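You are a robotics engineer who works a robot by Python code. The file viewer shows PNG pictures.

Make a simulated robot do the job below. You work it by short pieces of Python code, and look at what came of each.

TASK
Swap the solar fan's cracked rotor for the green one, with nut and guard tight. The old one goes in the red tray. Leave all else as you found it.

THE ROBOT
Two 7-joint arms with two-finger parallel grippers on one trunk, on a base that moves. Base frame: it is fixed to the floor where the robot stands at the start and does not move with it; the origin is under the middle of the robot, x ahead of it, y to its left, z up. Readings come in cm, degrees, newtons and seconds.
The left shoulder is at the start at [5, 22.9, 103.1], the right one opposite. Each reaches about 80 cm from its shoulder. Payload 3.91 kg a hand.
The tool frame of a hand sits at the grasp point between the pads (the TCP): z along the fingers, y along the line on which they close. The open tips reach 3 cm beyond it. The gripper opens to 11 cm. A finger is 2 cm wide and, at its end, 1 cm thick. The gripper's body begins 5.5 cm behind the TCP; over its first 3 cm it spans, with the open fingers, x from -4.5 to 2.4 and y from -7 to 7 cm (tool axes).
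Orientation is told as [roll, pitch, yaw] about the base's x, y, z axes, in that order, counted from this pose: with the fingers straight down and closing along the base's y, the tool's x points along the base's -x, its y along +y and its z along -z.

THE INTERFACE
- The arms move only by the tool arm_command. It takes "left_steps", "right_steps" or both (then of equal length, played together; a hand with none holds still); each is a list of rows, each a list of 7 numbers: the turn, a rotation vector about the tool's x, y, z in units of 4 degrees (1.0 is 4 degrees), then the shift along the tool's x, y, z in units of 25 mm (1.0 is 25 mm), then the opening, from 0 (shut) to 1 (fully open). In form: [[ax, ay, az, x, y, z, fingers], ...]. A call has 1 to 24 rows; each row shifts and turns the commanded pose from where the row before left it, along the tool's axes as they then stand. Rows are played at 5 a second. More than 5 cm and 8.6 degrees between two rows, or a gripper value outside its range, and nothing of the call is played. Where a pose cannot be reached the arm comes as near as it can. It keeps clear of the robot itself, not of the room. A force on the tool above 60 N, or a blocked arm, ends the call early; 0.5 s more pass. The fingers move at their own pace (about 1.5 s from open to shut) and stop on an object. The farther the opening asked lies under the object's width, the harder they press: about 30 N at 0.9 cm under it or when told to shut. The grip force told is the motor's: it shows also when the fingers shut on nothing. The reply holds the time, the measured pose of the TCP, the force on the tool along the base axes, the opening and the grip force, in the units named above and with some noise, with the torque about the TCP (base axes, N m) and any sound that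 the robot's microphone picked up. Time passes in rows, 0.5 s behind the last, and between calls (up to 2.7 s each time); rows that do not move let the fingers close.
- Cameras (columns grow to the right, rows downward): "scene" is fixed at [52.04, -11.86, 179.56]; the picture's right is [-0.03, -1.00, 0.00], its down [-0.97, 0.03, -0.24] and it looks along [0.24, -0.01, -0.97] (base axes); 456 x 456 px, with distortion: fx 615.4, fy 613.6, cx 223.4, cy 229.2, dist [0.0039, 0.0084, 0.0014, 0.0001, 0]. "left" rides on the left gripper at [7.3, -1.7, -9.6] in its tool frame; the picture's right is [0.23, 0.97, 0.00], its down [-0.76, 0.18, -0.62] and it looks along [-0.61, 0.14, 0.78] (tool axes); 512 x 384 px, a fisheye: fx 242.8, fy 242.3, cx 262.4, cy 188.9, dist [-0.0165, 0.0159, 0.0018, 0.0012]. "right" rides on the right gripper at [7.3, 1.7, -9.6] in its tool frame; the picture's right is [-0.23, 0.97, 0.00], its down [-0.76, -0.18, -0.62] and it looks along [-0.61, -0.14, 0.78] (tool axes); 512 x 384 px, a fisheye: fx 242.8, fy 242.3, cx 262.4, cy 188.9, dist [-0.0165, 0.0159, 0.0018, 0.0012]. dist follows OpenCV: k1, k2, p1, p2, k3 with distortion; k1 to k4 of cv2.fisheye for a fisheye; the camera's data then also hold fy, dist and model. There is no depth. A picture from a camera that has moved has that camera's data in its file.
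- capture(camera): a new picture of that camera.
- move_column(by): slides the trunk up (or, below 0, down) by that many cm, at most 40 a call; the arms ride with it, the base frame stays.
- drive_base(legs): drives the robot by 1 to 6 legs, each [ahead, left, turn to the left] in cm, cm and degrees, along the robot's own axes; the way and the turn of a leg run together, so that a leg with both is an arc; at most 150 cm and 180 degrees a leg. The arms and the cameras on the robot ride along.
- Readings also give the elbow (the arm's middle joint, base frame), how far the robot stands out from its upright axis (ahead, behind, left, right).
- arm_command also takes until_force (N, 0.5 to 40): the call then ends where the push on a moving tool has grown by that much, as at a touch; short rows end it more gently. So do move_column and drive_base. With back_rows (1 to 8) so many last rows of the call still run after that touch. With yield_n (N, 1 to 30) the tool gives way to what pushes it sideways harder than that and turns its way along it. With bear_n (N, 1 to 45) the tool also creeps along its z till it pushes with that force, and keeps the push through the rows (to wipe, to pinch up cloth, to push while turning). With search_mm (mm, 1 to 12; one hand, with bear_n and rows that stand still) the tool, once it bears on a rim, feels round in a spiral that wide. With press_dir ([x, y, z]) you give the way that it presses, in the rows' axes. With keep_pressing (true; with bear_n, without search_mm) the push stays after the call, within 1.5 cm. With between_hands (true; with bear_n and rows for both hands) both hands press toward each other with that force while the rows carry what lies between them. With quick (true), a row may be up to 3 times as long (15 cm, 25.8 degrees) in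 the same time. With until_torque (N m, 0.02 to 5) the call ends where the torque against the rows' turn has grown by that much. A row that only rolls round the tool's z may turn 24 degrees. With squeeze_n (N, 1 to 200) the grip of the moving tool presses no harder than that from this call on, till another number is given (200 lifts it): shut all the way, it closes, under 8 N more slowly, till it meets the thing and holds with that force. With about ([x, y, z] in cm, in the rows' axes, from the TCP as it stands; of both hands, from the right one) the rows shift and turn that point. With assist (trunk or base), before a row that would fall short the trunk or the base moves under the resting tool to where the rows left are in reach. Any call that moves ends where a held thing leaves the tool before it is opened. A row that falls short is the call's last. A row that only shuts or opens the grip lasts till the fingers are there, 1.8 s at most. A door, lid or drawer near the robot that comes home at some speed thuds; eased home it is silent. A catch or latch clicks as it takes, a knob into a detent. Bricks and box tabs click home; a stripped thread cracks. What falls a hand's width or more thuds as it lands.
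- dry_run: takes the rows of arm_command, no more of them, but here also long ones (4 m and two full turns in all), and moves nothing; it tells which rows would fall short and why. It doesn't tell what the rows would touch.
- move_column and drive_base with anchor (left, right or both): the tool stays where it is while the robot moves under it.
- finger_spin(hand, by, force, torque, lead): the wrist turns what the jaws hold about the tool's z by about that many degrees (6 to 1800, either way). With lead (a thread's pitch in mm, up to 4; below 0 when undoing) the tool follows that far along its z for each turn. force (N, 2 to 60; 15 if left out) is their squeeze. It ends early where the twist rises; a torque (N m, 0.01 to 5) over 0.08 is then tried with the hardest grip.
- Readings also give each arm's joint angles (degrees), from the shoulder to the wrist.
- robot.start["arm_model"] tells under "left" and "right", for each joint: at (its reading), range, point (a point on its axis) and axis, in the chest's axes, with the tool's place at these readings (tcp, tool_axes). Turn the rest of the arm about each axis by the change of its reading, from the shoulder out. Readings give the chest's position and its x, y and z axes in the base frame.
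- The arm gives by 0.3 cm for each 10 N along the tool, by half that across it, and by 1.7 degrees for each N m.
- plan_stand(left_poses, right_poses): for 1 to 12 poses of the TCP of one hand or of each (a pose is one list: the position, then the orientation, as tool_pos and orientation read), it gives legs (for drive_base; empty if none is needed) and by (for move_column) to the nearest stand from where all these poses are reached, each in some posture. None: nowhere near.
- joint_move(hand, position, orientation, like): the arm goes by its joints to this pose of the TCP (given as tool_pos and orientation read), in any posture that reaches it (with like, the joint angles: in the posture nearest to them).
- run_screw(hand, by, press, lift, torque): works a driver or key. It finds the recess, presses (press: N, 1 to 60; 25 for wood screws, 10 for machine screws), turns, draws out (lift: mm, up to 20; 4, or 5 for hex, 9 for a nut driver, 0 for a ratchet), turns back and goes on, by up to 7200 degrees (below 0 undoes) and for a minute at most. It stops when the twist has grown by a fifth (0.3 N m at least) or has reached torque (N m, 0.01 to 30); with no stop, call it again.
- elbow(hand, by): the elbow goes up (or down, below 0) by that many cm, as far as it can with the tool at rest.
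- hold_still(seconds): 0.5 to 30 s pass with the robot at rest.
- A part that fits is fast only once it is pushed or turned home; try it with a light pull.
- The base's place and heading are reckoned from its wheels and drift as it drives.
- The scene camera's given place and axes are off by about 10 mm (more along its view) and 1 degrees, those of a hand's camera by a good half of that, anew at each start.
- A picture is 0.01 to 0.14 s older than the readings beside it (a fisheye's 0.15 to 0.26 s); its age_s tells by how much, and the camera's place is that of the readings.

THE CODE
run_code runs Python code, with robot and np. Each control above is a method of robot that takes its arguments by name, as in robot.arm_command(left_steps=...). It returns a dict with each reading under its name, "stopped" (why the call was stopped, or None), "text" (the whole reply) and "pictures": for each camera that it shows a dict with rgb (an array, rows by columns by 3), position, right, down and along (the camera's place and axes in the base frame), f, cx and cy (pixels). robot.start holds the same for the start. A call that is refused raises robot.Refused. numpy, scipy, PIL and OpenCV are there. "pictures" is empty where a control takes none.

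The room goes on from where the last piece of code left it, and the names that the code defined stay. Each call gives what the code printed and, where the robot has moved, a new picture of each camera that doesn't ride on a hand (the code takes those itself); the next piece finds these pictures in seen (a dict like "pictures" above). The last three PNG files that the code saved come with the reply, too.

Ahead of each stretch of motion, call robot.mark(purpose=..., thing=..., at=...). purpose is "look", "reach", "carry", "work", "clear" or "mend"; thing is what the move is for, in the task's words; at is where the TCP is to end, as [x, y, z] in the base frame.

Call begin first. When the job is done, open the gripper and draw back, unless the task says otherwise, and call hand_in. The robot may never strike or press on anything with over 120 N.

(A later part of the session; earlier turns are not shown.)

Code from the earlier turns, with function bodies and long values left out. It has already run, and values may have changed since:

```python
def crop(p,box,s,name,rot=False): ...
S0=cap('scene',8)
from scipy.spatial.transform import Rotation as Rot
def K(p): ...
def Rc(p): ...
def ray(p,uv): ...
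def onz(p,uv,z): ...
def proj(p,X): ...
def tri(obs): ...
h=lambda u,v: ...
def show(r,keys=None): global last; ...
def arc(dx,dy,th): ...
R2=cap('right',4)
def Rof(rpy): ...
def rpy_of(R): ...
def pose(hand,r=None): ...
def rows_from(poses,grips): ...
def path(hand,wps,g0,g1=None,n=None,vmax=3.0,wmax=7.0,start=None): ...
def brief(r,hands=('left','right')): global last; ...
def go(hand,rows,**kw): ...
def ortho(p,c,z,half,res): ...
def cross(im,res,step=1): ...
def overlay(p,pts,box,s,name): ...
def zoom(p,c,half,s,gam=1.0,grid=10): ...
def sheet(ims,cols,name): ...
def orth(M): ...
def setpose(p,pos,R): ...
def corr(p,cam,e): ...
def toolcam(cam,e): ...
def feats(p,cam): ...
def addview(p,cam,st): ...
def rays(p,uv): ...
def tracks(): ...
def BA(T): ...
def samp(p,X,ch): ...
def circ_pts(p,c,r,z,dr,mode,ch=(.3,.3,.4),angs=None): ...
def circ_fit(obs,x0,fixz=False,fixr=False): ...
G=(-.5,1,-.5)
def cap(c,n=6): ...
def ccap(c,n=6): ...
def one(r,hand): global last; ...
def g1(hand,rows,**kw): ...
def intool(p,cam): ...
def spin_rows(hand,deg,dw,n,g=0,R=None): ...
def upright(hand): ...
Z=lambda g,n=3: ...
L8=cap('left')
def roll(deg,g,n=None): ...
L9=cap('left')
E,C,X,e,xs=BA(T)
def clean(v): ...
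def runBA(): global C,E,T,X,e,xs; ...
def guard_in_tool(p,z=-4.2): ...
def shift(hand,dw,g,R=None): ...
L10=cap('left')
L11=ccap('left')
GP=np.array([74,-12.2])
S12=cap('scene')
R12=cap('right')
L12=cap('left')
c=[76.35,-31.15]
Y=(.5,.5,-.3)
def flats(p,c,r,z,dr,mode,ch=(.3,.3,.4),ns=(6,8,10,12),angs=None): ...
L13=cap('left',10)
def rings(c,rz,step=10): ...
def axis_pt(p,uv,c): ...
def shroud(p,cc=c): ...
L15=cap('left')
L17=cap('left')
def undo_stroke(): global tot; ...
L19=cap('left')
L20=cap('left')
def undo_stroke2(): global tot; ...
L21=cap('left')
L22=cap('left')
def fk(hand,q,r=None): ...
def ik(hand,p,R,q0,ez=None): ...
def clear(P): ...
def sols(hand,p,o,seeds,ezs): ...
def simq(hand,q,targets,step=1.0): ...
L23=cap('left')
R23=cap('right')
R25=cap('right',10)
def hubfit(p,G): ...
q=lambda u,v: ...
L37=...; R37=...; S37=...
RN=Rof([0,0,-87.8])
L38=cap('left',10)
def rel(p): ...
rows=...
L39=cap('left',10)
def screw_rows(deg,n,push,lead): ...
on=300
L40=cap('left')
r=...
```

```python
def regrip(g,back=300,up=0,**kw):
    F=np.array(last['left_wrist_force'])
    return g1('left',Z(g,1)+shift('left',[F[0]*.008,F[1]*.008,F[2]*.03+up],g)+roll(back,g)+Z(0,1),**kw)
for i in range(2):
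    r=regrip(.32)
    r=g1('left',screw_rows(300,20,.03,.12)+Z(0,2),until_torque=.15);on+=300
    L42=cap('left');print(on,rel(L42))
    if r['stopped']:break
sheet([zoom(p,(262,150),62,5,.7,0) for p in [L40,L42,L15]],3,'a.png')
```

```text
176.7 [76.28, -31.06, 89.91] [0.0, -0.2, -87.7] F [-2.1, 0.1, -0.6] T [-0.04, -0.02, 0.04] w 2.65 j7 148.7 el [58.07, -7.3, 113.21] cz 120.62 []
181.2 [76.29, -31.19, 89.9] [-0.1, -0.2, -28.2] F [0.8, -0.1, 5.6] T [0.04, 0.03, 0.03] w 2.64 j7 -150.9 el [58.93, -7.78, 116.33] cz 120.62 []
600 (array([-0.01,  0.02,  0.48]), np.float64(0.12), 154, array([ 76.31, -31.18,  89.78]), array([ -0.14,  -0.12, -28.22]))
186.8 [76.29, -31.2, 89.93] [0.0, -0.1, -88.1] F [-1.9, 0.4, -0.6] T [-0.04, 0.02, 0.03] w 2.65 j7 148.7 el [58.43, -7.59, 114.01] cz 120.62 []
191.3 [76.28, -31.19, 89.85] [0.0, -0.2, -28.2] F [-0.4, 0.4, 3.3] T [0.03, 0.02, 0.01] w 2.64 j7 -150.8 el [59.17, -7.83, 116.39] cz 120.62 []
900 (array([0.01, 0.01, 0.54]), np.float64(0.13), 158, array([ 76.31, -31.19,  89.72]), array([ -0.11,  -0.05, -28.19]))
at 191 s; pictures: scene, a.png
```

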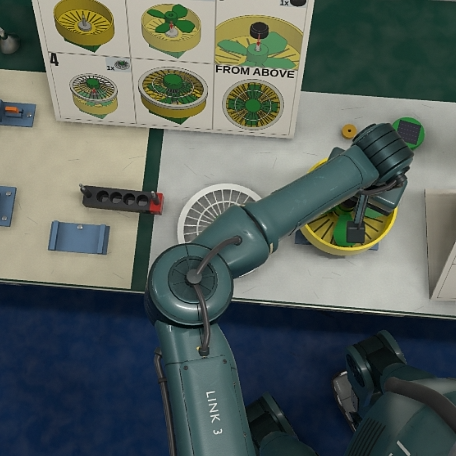

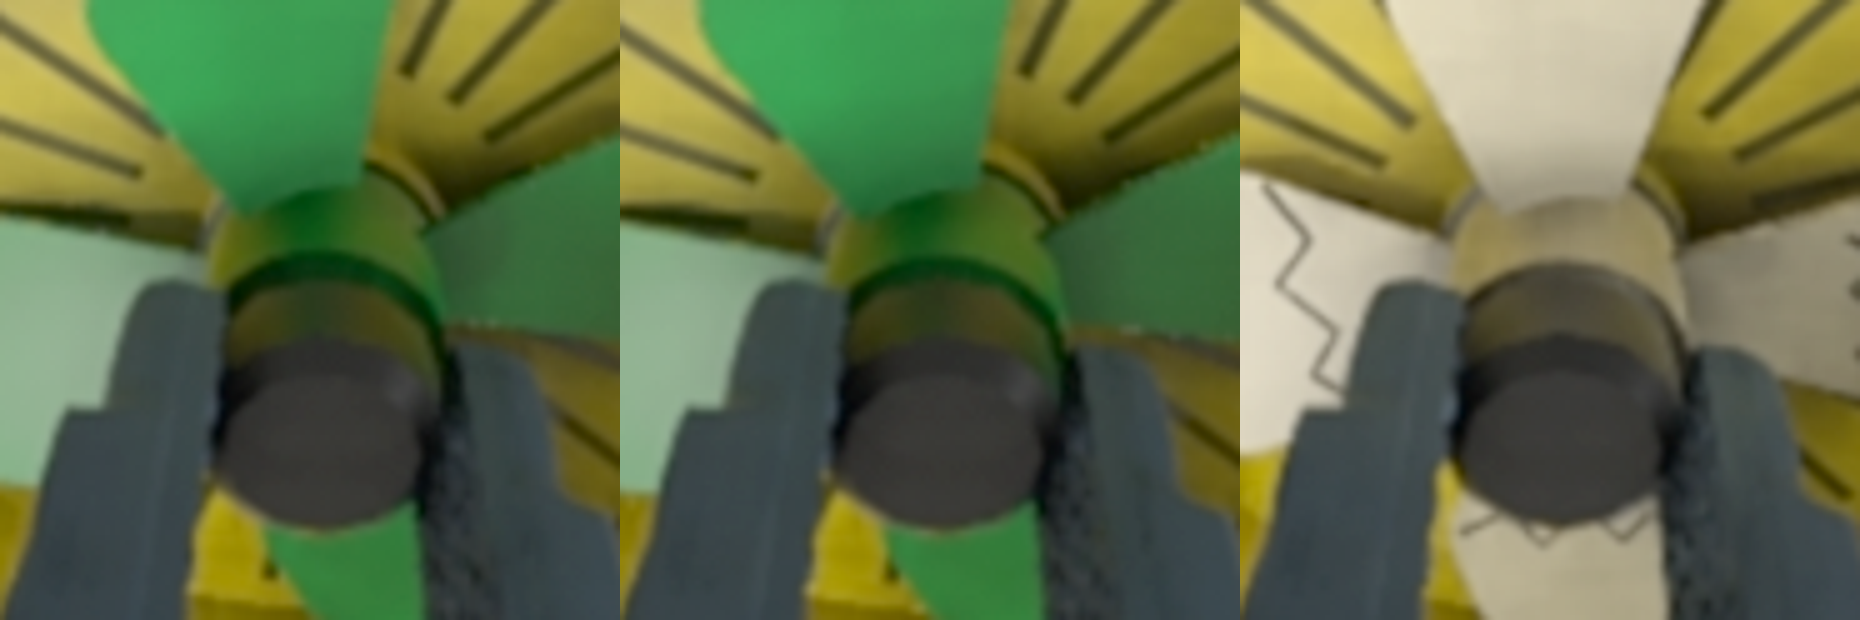

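```python
def turn_on(deg,n,push,lead,**kw):
    global on
    j=last['left_joint angles'][6]
    r=g1('left',screw_rows(deg,n,push,lead),**kw);on+=j-r['left_joint angles'][6];print('on',round(on))
    return r
r=regrip(.32,squeeze_n=12)
r=turn_on(200,15,.02,.1,until_torque=.1)
if not r['stopped']: r=turn_on(100,14,0,.1,until_torque=.1)
L43=cap('left');print(rel(L43))
sheet([zoom(p,(262,150),62,5,.7,0) for p in [L42,L43,L15]],3,'a.png')
```

```text
196.6 [76.26, -31.22, 89.73] [0.0, -0.2, -87.7] F [0.0, -0.2, 0.2] T [-0.02, -0.01, 0.03] w 2.65 j7 149.0 el [58.27, -7.77, 114.16] cz 120.62 []
200.0 [76.25, -31.21, 89.68] [0.1, -0.1, 71.9] F [0.2, 0.7, -0.2] T [-0.01, 0.02, 0.0] w 2.65 j7 -50.9 el [59.0, -8.13, 115.87] cz 120.62 []
on 1100
203.1 [76.25, -31.16, 89.75] [0.1, -0.1, -27.9] F [-0.1, -0.1, -0.7] T [0.01, -0.01, 0.02] w 2.65 j7 -150.3 el [59.23, -7.95, 116.52] cz 120.62 []
on 1199
(array([0.  , 0.01, 0.65]), np.float64(0.13), 151, array([ 76.17, -31.2 ,  89.62]), array([  0.15,  -0.06, -27.9 ]))
at 203 s; pictures: scene, a.png
```

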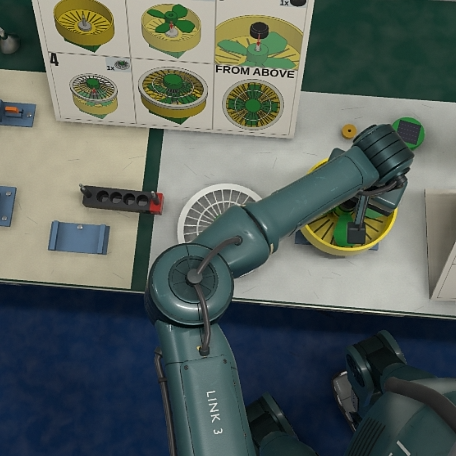

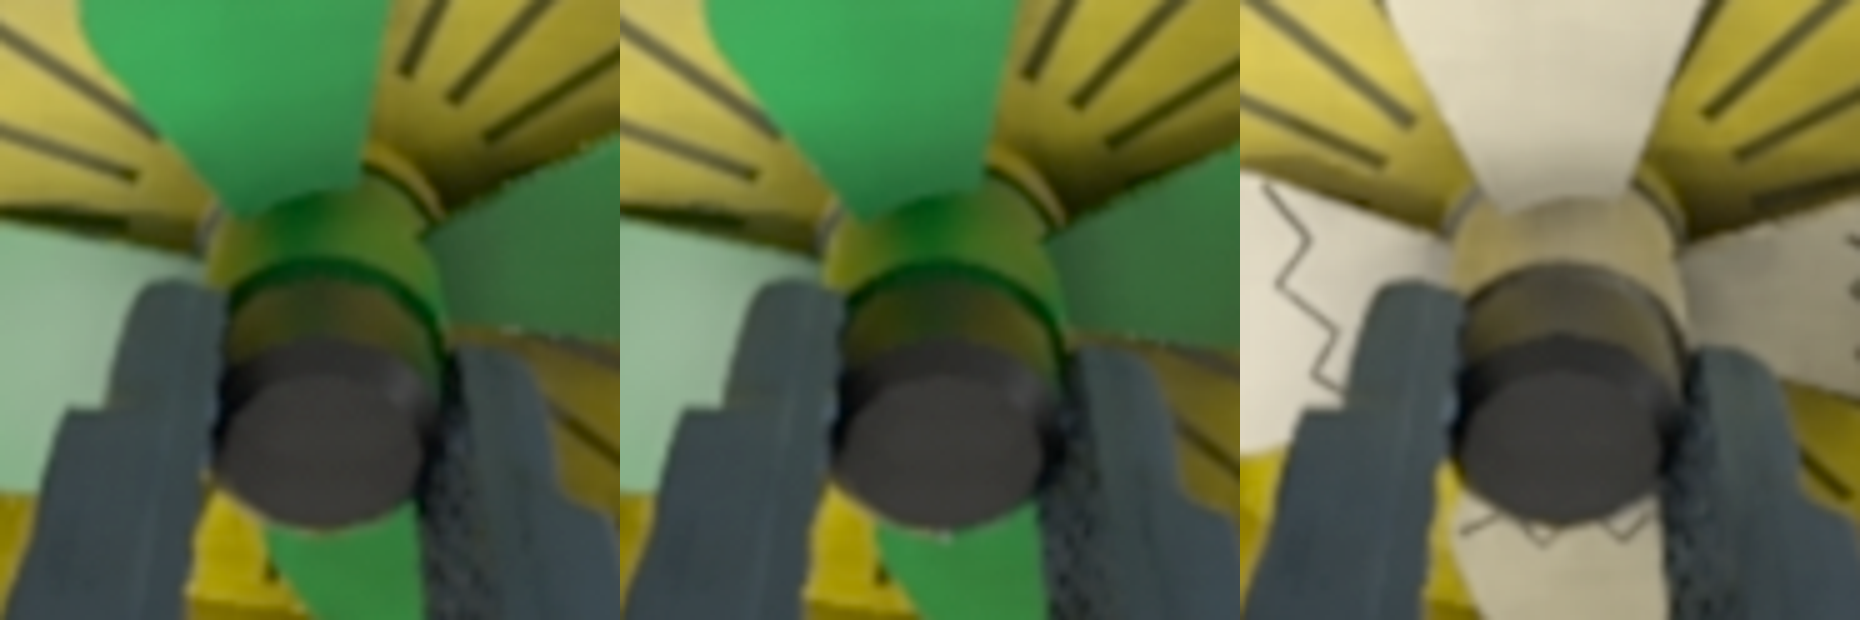

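```python
r=regrip(.32)
L44a=cap('left')
for i in range(2):
    r=turn_on(140,24,.03 if i==0 else 0,.1,until_torque=.09)
    if r['stopped']:break
L44=cap('left');print(rel(L44));S44=cap('scene')
sheet([zoom(p,(262,150),62,5,.7,0) for p in [L44a,L44]],2,'a.png')
```

```text
208.2 [76.31, -31.12, 89.76] [0.2, 0.1, -87.7] F [-0.3, -0.7, 1.3] T [0.02, -0.06, -0.05] w 2.65 j7 149.2 el [58.42, -7.72, 114.38] cz 120.62 []
213.4 [76.29, -31.25, 89.62] [0.1, 0.0, 132.4] F [0.0, -1.4, 0.1] T [-0.03, 0.01, 0.02] w 2.65 j7 9.4 el [58.88, -7.83, 115.21] cz 120.62 []
on 1339
217.0 [76.27, -31.24, 89.6] [0.0, 0.0, 43.8] F [-0.1, -1.0, -0.3] T [-0.04, 0.0, -0.13] w 2.65 j7 -78.8 el [58.98, -7.76, 115.91] cz 120.62 ['stopped in row 16 (left hand): the torque grew by the amount asked; the commanded pose is now the measured one']
on 1427
(array([0.06, 0.08, 0.68]), np.float64(0.17), 160, array([ 76.15, -31.13,  89.52]), array([ 0.02,  0.17, 43.85]))
at 217 s; pictures: scene, a.png
```

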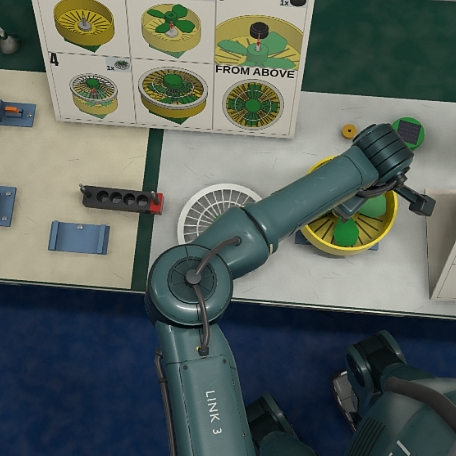

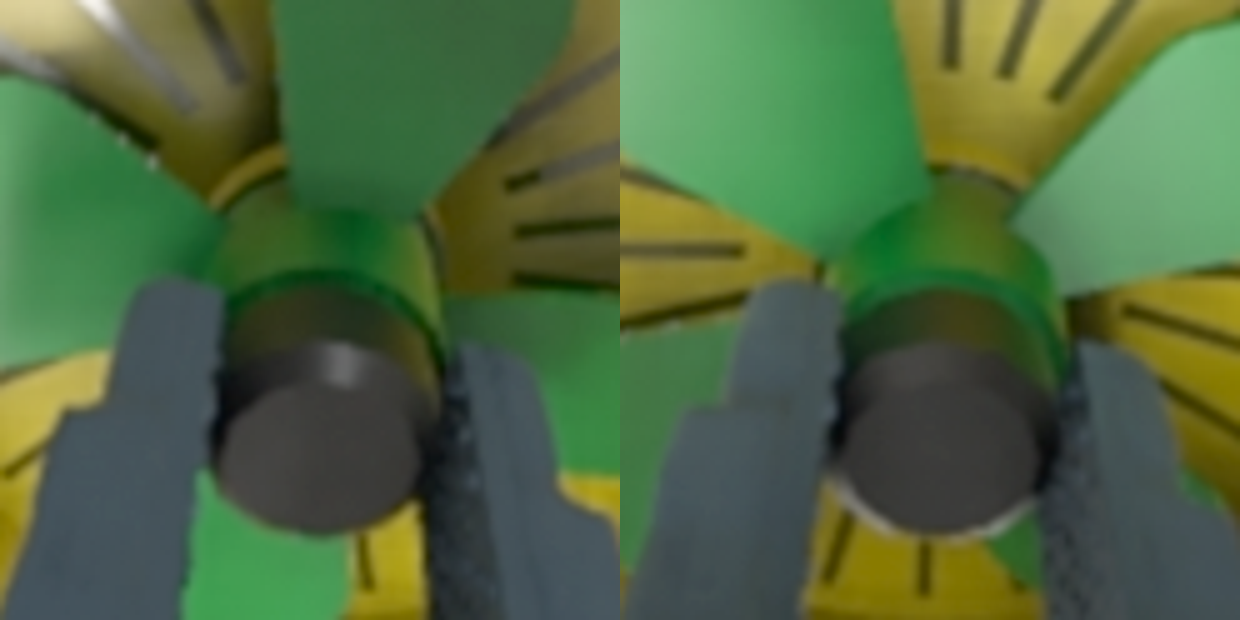

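```python
for i in range(8):
    r=g1('left',[[0,0,.25,0,0,0,0]]*2+Z(0,2),squeeze_n=200,until_torque=.3)
    if r['stopped'] or r['left_torque'][2]>.2:break
L45=cap('left');S45=cap('scene')
sheet([zoom(p,(262,150),62,5,.7,0) for p in [L44,L45]]+[zoom(p,(347,204),62,5,1,0) for p in [S44,S45]],2,'a.png')
```

```text
218.3 [76.41, -31.15, 89.69] [0.0, 0.1, 42.5] F [0.2, -1.2, 0.3] T [0.02, 0.0, 0.06] w 2.64 j7 -80.3 el [59.04, -7.67, 116.03] cz 120.62 []
219.2 [76.41, -31.14, 89.69] [-0.1, 0.1, 40.5] F [0.0, 0.0, 0.5] T [0.03, 0.03, 0.16] w 2.64 j7 -82.1 el [59.04, -7.67, 116.03] cz 120.62 []
220.1 [76.41, -31.14, 89.69] [0.0, 0.1, 38.7] F [0.3, 0.1, 0.7] T [0.03, -0.01, 0.18] w 2.64 j7 -84.0 el [59.04, -7.67, 116.03] cz 120.62 []
221.0 [76.41, -31.15, 89.68] [0.0, 0.1, 36.5] F [-0.5, 0.1, -0.8] T [0.01, -0.01, 0.2] w 2.64 j7 -86.1 el [59.04, -7.67, 116.03] cz 120.62 []
221.9 [76.41, -31.15, 89.68] [0.1, 0.1, 34.9] F [-0.3, -0.9, 0.5] T [-0.01, 0.0, 0.17] w 2.64 j7 -87.8 el [59.08, -7.83, 116.22] cz 120.62 []
222.8 [76.41, -31.15, 89.68] [0.1, 0.2, 32.7] F [-1.1, 3.1, 0.8] T [0.0, -0.03, 0.18] w 2.64 j7 -90.0 el [59.08, -7.83, 116.22] cz 120.62 []
223.7 [76.4, -31.14, 89.68] [-0.1, 0.1, 30.6] F [-0.5, 0.0, 0.5] T [0.02, -0.02, 0.19] w 2.64 j7 -92.1 el [59.08, -7.83, 116.22] cz 120.62 []
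225.0 [76.39, -31.15, 89.68] [0.0, 0.1, 29.2] F [-0.9, 0.0, 2.5] T [-0.01, -0.04, 0.37] w 2.64 j7 -93.4 el [59.08, -7.83, 116.22] cz 120.62 []
at 225 s; pictures: scene, a.png
```

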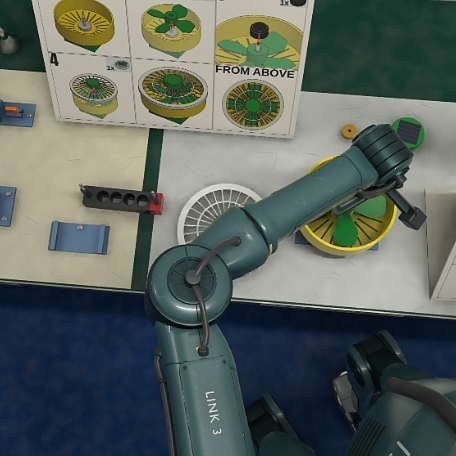

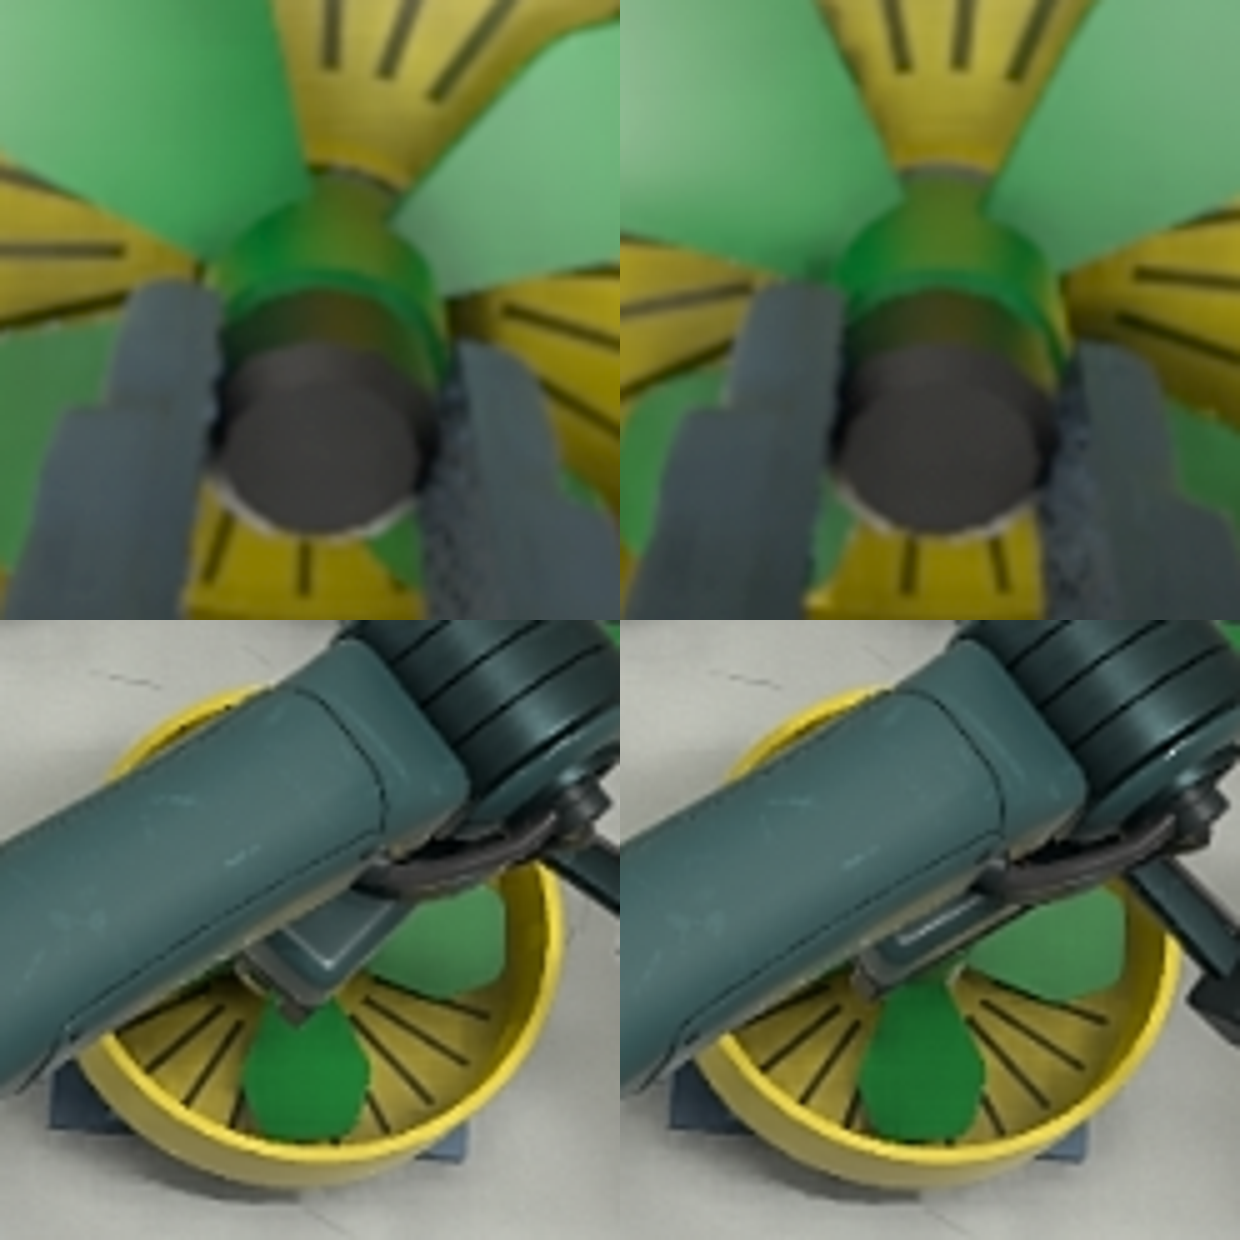

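```python
cL37=corr(L37,'left',E['left'])
gp=circ_fit([(cL37,circ_pts(cL37,GP,4.85,80.5,.6,'ridge'))],[*GP,80.5,4.85],fixr=True);print(gp);gp=gp[0]
flats(cL37,gp[:2],2.22,gp[2]+2.0,.25,'down',G,ns=(12,))
robot.mark(purpose='clear',thing="nut",at=[76.3,-31.1,94])
r=g1('left',Z(.4,1))
robot.mark(purpose='reach',thing="guard",at=[float(gp[0]),float(gp[1]),84.7])
p,R=pose('left')
rows=path('left',[(p+[0,0,3.5],[0,0,50]),([74.5,-16,93.5],[0,0,135]),([gp[0],gp[1],88],[0,0,165])],.4,.58,vmax=2.2,wmax=7.5)
d=robot.dry_run(left_steps=rows)['text'];print(len(rows),d,np.abs(np.array(rows)).max(0))
r=g1('left',rows+Z(.58,1)[:24-len(rows)])
L46=cap('left',8);cL46=corr(L46,'left',E['left']);crop(L46,(0,0,512,384),2,'a.png');S46=cap('scene',8)
gp=circ_fit([(cL46,circ_pts(cL46,GP,4.85,80.5,.6,'ridge'))],[*GP,80.5,4.85],fixr=True);print(gp,L46['tcp']);gp=gp[0]
flats(cL46,gp[:2],2.22,gp[2]+2.0,.25,'down',G,ns=(12,))
sheet([zoom(p,(347,204),56,6,1,0) for p in [S12,S46]],2,'b.png')
```

```text
(array([ 73.86, -12.15,  79.31,   4.85]), np.float64(0.07688389089298328))
12 [ 2.31 -0.01  0.  ] 0.0261 vertex at 1.4
225.8 [76.32, -31.32, 89.54] [0.0, 0.1, 28.2] F [-0.5, 0.0, 0.1] T [0.07, 0.0, 0.04] w 4.45 j7 -94.4 el [58.75, -7.62, 115.85] cz 120.62 []
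21 every row is in reach [0.   0.01 1.8  0.7  0.28 0.69 0.58]
230.4 [73.79, -12.02, 88.23] [-0.1, -0.2, 165.3] F [0.0, -0.5, 0.1] T [-0.01, 0.01, 0.0] w 6.29 j7 29.4 el [51.92, 6.53, 116.06] cz 120.62 []
(array([ 73.88, -11.94,  79.38,   4.85]), np.float64(0.49051917287491287)) [ 73.68 -12.    88.09]
12 [2.21 0.08 0.09] 0.025 vertex at 1.4
at 230 s; pictures: scene, a.png, b.png
```

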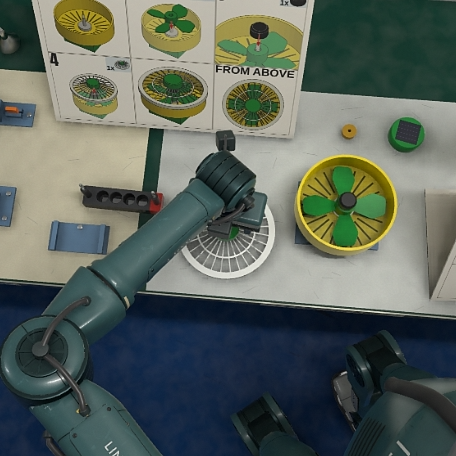

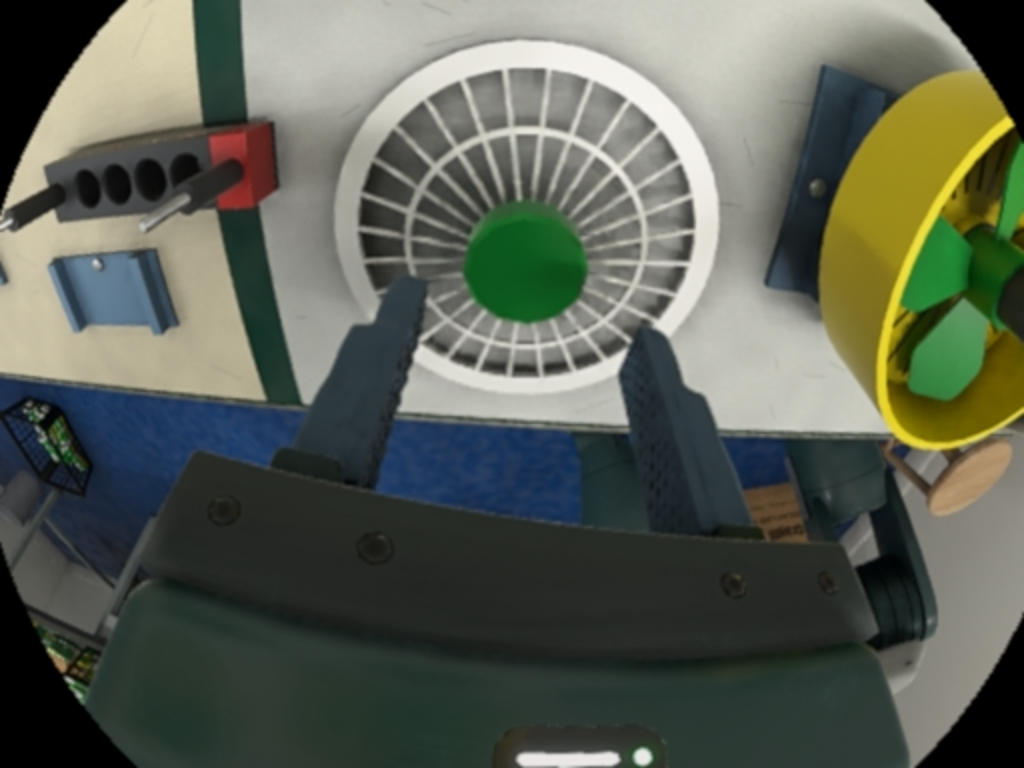

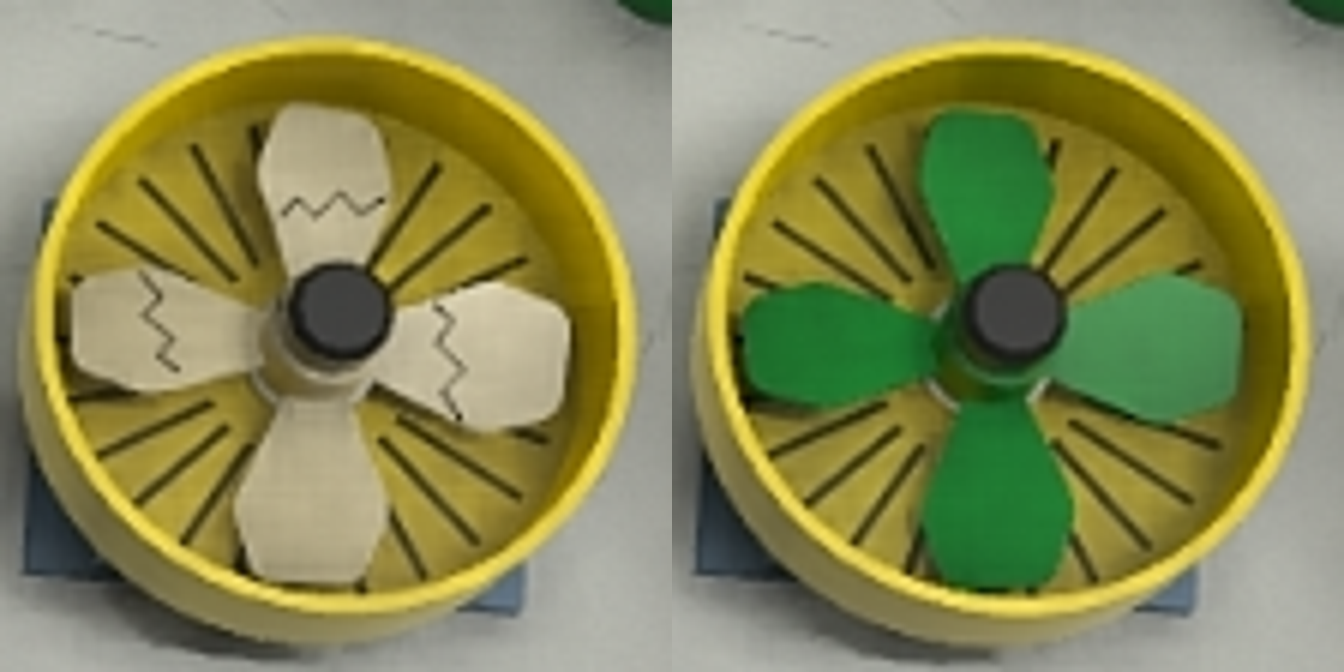

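```python
cS46=setpose(S46,C[0]['position'],Rc(C[0]));cS37=setpose(S37,C[0]['position'],Rc(C[0]));cR37=corr(R37,'right',E['right']);cL12=corr(L12,'left',E['left']);cL23=corr(L23,'left',E['left']);cL13=corr(L13,'left',E['left'])
g0=[73.86,-12.1]
for nm,p,z in [('L12',cL12,80.5),('L23',cL23,79.35),('L37',cL37,79.35),('L46',cL46,79.35)]:
    print(nm,circ_fit([(p,circ_pts(p,g0,4.85,z,.5,'ridge'))],[*g0,z,4.85],fixr=True),circ_fit([(p,circ_pts(p,g0,7.18,z-.66,.4,'up'))],[*g0,z-.66,7.18],fixr=True))
print('post top',tri([(cL46,h(143,227)),(cS46,(154,191.5))]))
print('post2 top',tri([(cL46,h(0,224)),(cS46,(81,186))]))
sheet([zoom(p,(170,215),100,4,1,0) for p in [S0,S12,S37,S46]],2,'a.png')
sheet([zoom(p,(420,100),60,6,1.3,0) for p in [R2,R12,R23]],3,'b.png')
```

```text
L12 (array([ 73.91, -12.26,  80.17,   4.85]), np.float64(1.2746104554461783)) (array([ 73.85, -12.13,  80.  ,   7.18]), np.float64(1.8457493254156248))
L23 (array([ 73.82, -11.74,  79.2 ,   4.85]), np.float64(0.0780854807668272)) (array([ 73.83, -11.72,  78.54,   7.18]), np.float64(0.12085775074985917))
L37 (array([ 73.86, -12.15,  79.3 ,   4.85]), np.float64(0.0833752466454964)) (array([ 73.88, -12.11,  78.61,   7.18]), np.float64(0.11303301064357443))
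L46 (array([ 73.84, -11.88,  79.04,   4.85]), np.float64(0.1267985743167819)) (array([ 73.88, -11.89,  78.39,   7.18]), np.float64(0.18000742093146524))
post top (array([78.73, -0.76, 86.31]), [0.11, 0.11])
post2 top (array([80.32, 11.26, 84.06]), [0.48, 0.48])
at 230 s; pictures: a.png
```

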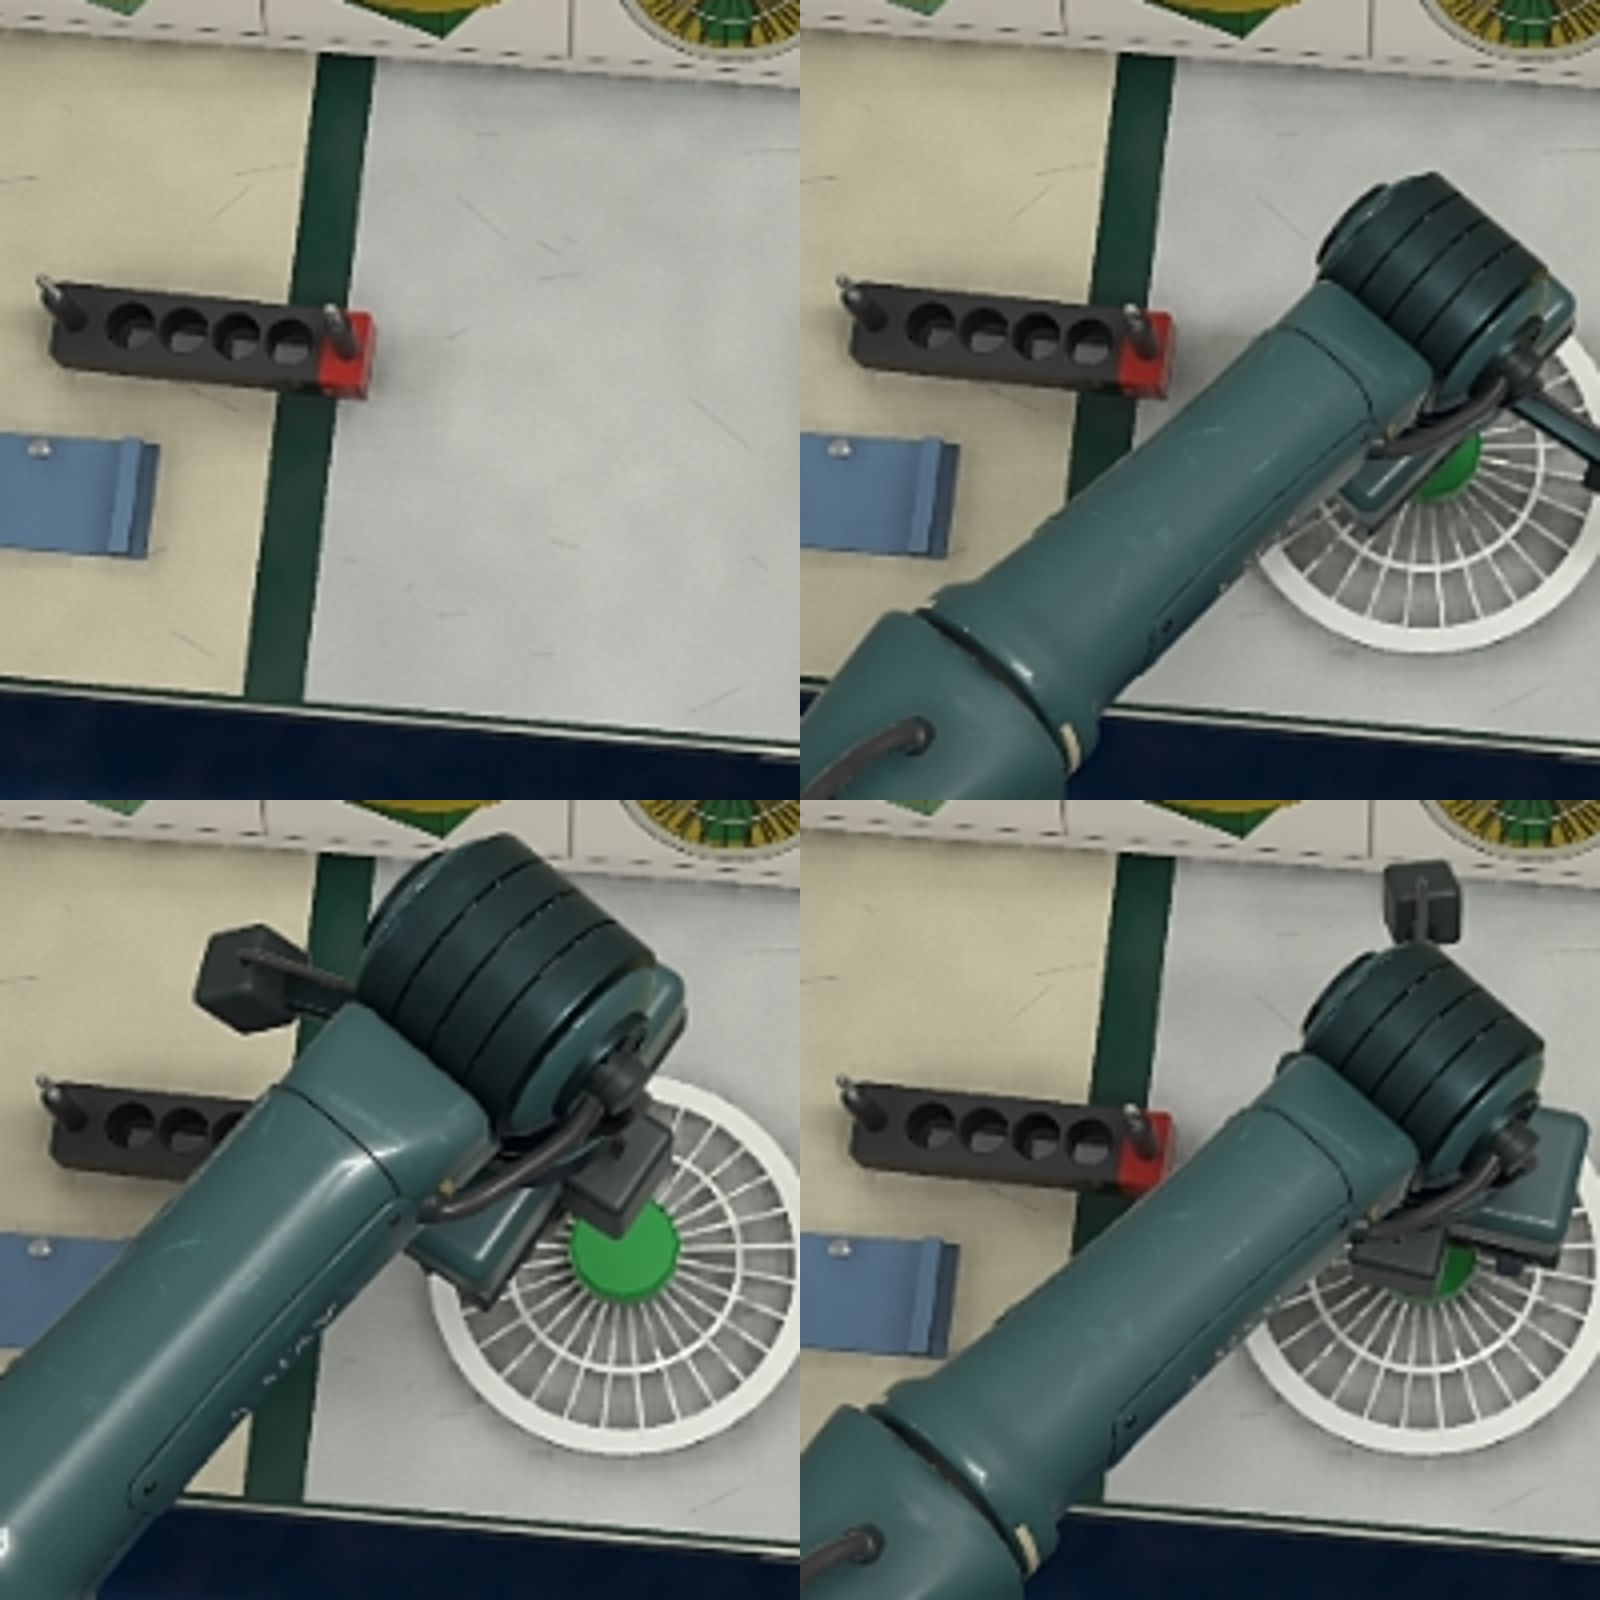

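```python
sheet([zoom(p,(410,90),45,7,1.3,0) for p in [R12,R23]]+[zoom(R25,(395,155),63,5,1.3,0),zoom(L13,(400,130),63,5,1.3,0)],2,'d.png')
print(guard_in_tool(L12),guard_in_tool(L10))
```

```text
(array([ 0.04, -0.02, -4.7 ]), array([ 73.98, -12.28,  80.03])) (array([ 0.11,  0.02, -4.24]), array([ 76.28, -31.05,  88.24]))
at 230 s; pictures: d.png
```

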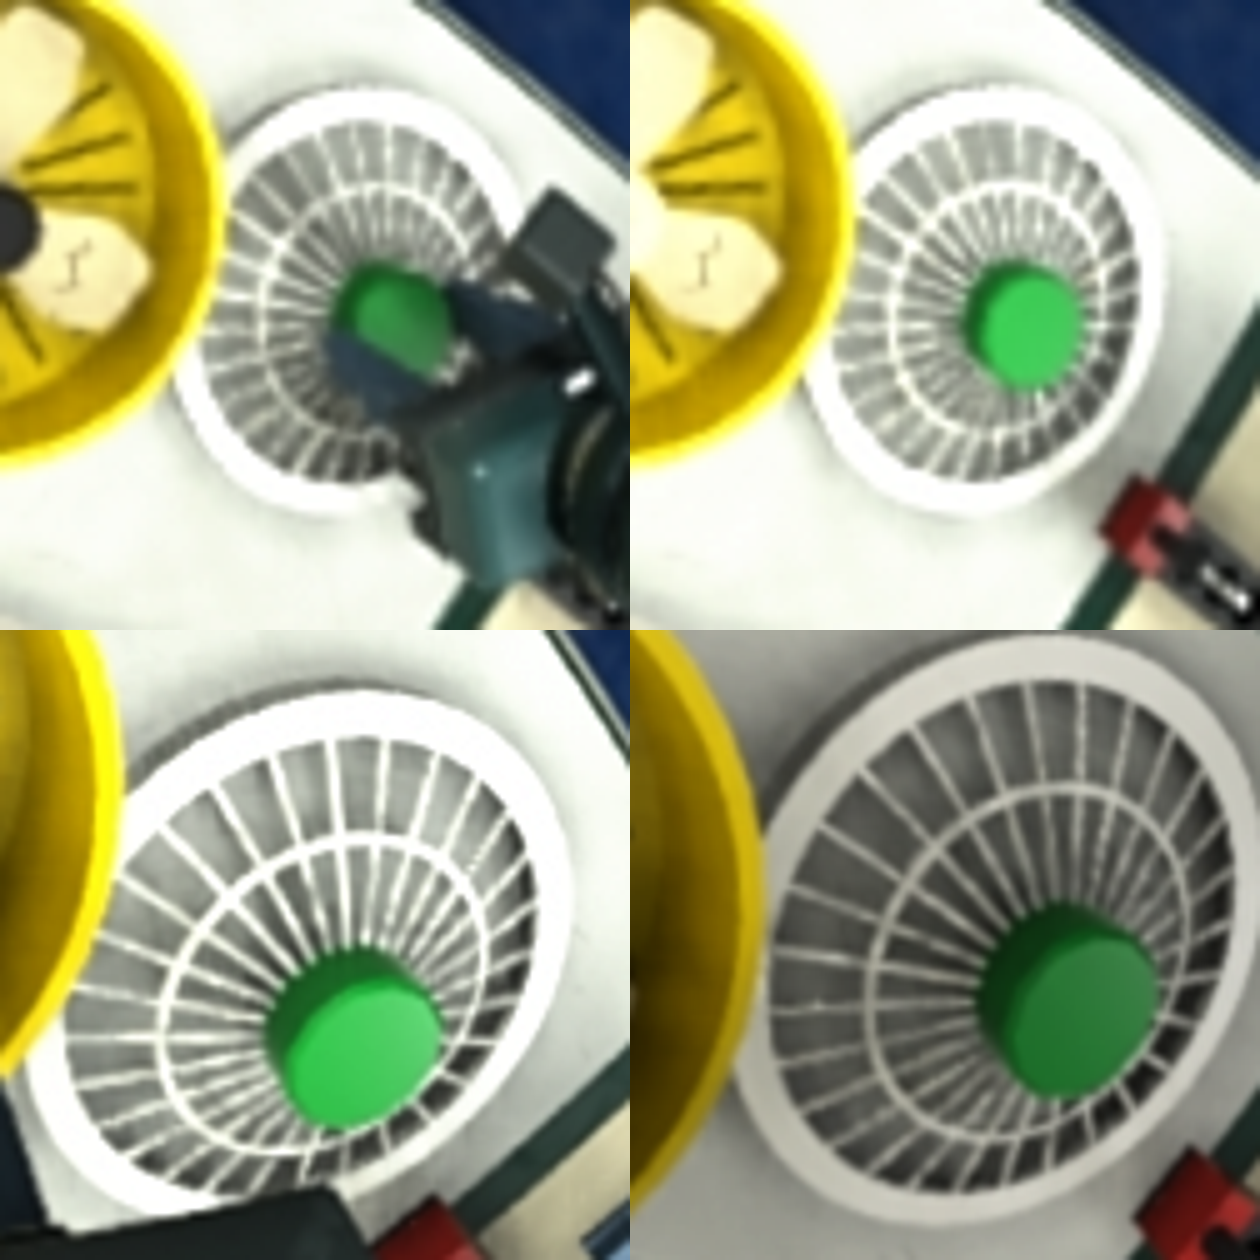

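```python
def gfit(p):
    q=intool(p,'left');best=[]
    for z in np.arange(-6,-3.5,.3):
        best.append(circ_fit([(q,circ_pts(q,[0,0],4.85,z,.35,'ridge'))],[0,0,z,4.85],fixr=True))
    return min(best,key=lambda t:t[1])
for p in [L8,L9,L10,L11,L12]:print(gfit(p))
sheet([zoom(p,(262,130),125,2,.8,0) for p in [L8,L10,L11,L12]],2,'a.png')
```

```text
(array([-0.19,  0.02, -4.17,  4.85]), np.float64(0.1449664250894493))
(array([ 0.01,  0.11, -4.41,  4.85]), np.float64(0.2057559962595672))
(array([ 0.11,  0.02, -4.25,  4.85]), np.float64(0.1681652977384941))
(array([ 0.11,  0.  , -5.18,  4.85]), np.float64(0.405186394450537))
(array([ 0.1 ,  0.01, -5.24,  4.85]), np.float64(0.18199736018914225))
at 230 s; pictures: a.png
```

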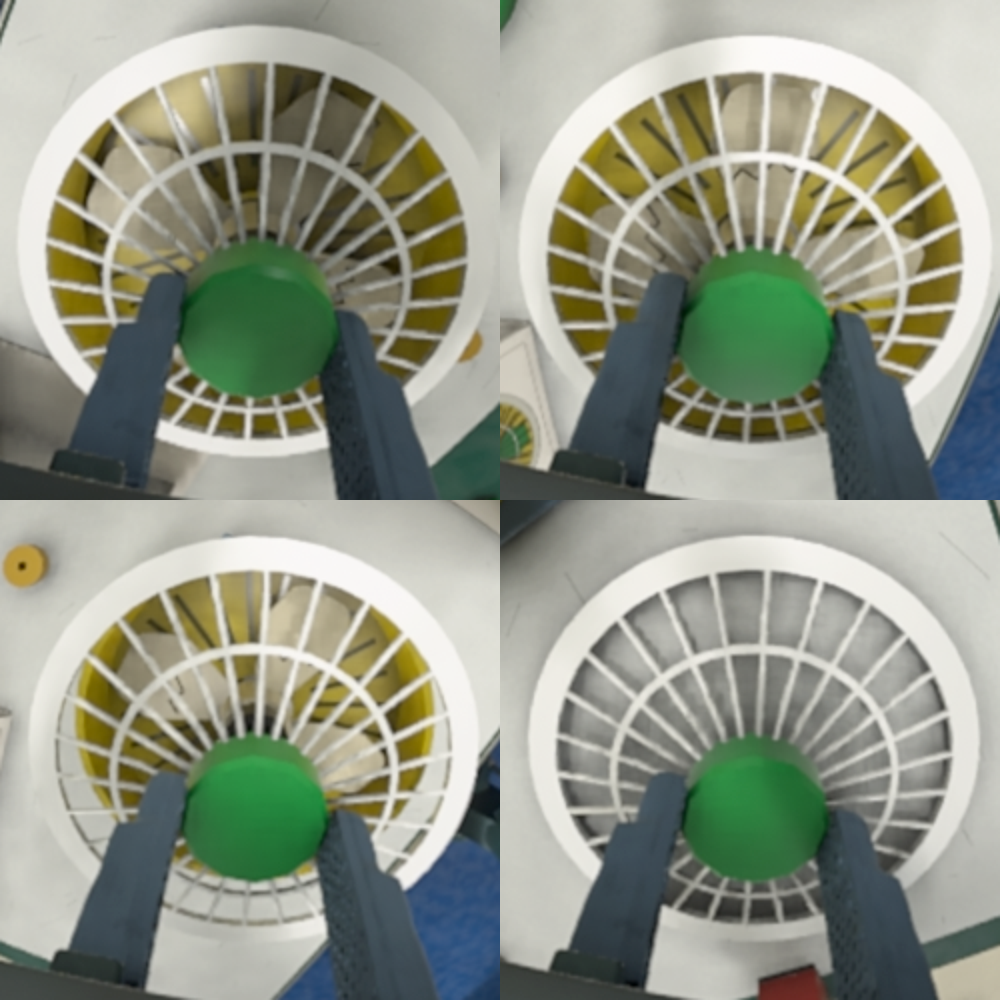

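```python
robot.mark(purpose='reach',thing="guard",at=[73.86,-11.9,83.2])
rows=path('left',[([73.85,-11.9,85.5],[0,0,166.4]),([73.85,-11.9,83.2],[0,0,166.4])],.58,.52,vmax=1,start=(L46['tcp'],L46['Rt']))
r=g1('left',rows+Z(.52,1),until_force=5)
L47=cap('left',8);print(gfit(L47),L47['tcp']);crop(L47,(100,0,420,280),3,'a.png')
```

```text
232.9 [73.91, -12.03, 83.43] [-0.1, 0.2, 166.1] F [-0.9, 0.0, 2.0] T [-0.06, 0.02, 0.0] w 5.62 j7 28.9 el [52.1, 5.29, 113.37] cz 120.63 []
(array([ 0.06,  0.11, -3.99,  4.85]), np.float64(0.17094734248195387)) [ 73.95 -12.15  83.43]
at 233 s; pictures: scene, a.png
```

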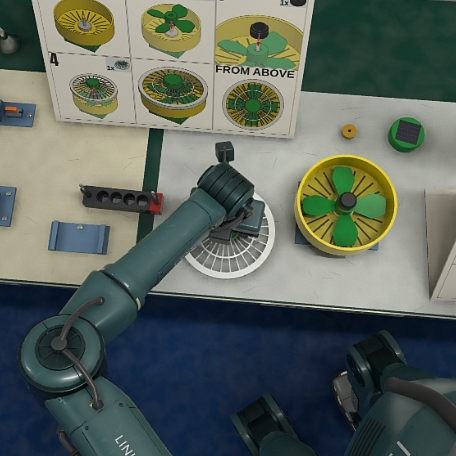

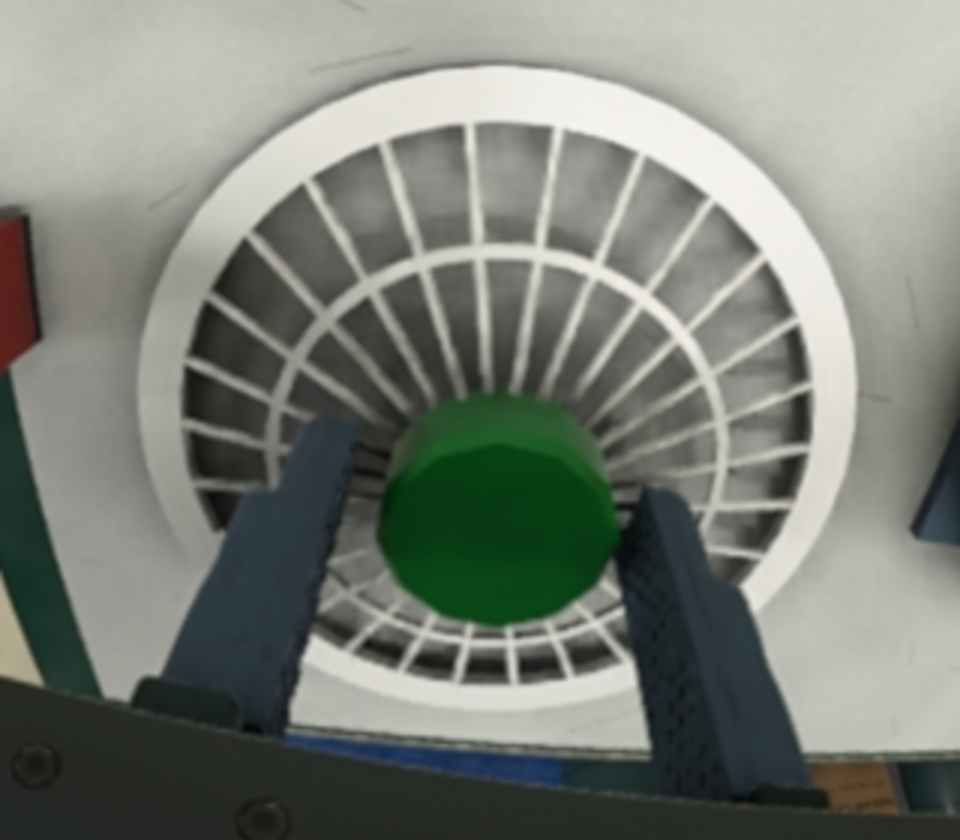

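```python
r=g1('left',[[0,0,0,-.07/2.5,.1/2.5,-.16/2.5,.5]]+Z(0,1))
L48=cap('left',6);print(gfit(L48),L48['tcp'],rpy_of(L48['Rt']))
robot.mark(purpose='carry',thing="guard",at=[76.27,-31.15,92.3])
Rz=lambda d:Rot.from_euler('z',d,degrees=True).as_matrix()
p=L48['tcp'];R=L48['Rt']
rows=path('left',[(p+[0,0,9.5],Rz(35)@R),([74.3,-15.5,96.5],Rz(55)@R),([76,-28.5,96.3],Rz(103)@R),([76.25,-31.15,94.2],Rz(120)@R)],0,vmax=2.0,wmax=7,start=(p,R))
d=robot.dry_run(left_steps=rows)['text'];print(len(rows),d,np.abs(np.array(rows)).max(0))
if 'every row' in d:
    r=g1('left',rows+Z(0,2)[:24-len(rows)])
    L49=cap('left',10);cL49=corr(L49,'left',E['left']);print(gfit(L49),L49['tcp'],rpy_of(L49['Rt']));crop(L49,(100,0,420,280),3.5,'a.png')
    S49=cap('scene',8);R49=cap('right',8)
    sheet([zoom(S49,(348,206),62,5,1,0),zoom(R49,(370,78),62,5,1.5,0)],2,'b.png')
```

```text
234.1 [73.81, -12.21, 83.52] [-0.1, 0.3, 166.1] F [-0.2, -0.1, 2.4] T [-0.12, 0.08, 0.0] w 4.34 j7 29.2 el [52.06, 5.53, 113.29] cz 120.62 []
(array([-0.  ,  0.02, -4.15,  4.85]), np.float64(0.18152634304580142)) [ 73.7  -12.17  83.58] [ -0.05   0.27 166.05]
20 every row is in reach [0.01 0.   1.67 0.7  0.56 0.8  0.  ]
238.8 [76.54, -30.98, 94.11] [-0.1, 0.4, -73.9] F [-0.5, -0.4, -0.3] T [0.01, 0.01, 0.01] w 4.34 j7 163.4 el [58.9, -7.25, 117.56] cz 120.66 []
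(array([ 0.  ,  0.01, -4.13,  4.85]), np.float64(0.19214197936194213)) [ 76.5  -30.99  93.98] [ -0.26   0.35 -74.  ]
at 239 s; pictures: scene, a.png, b.png
```

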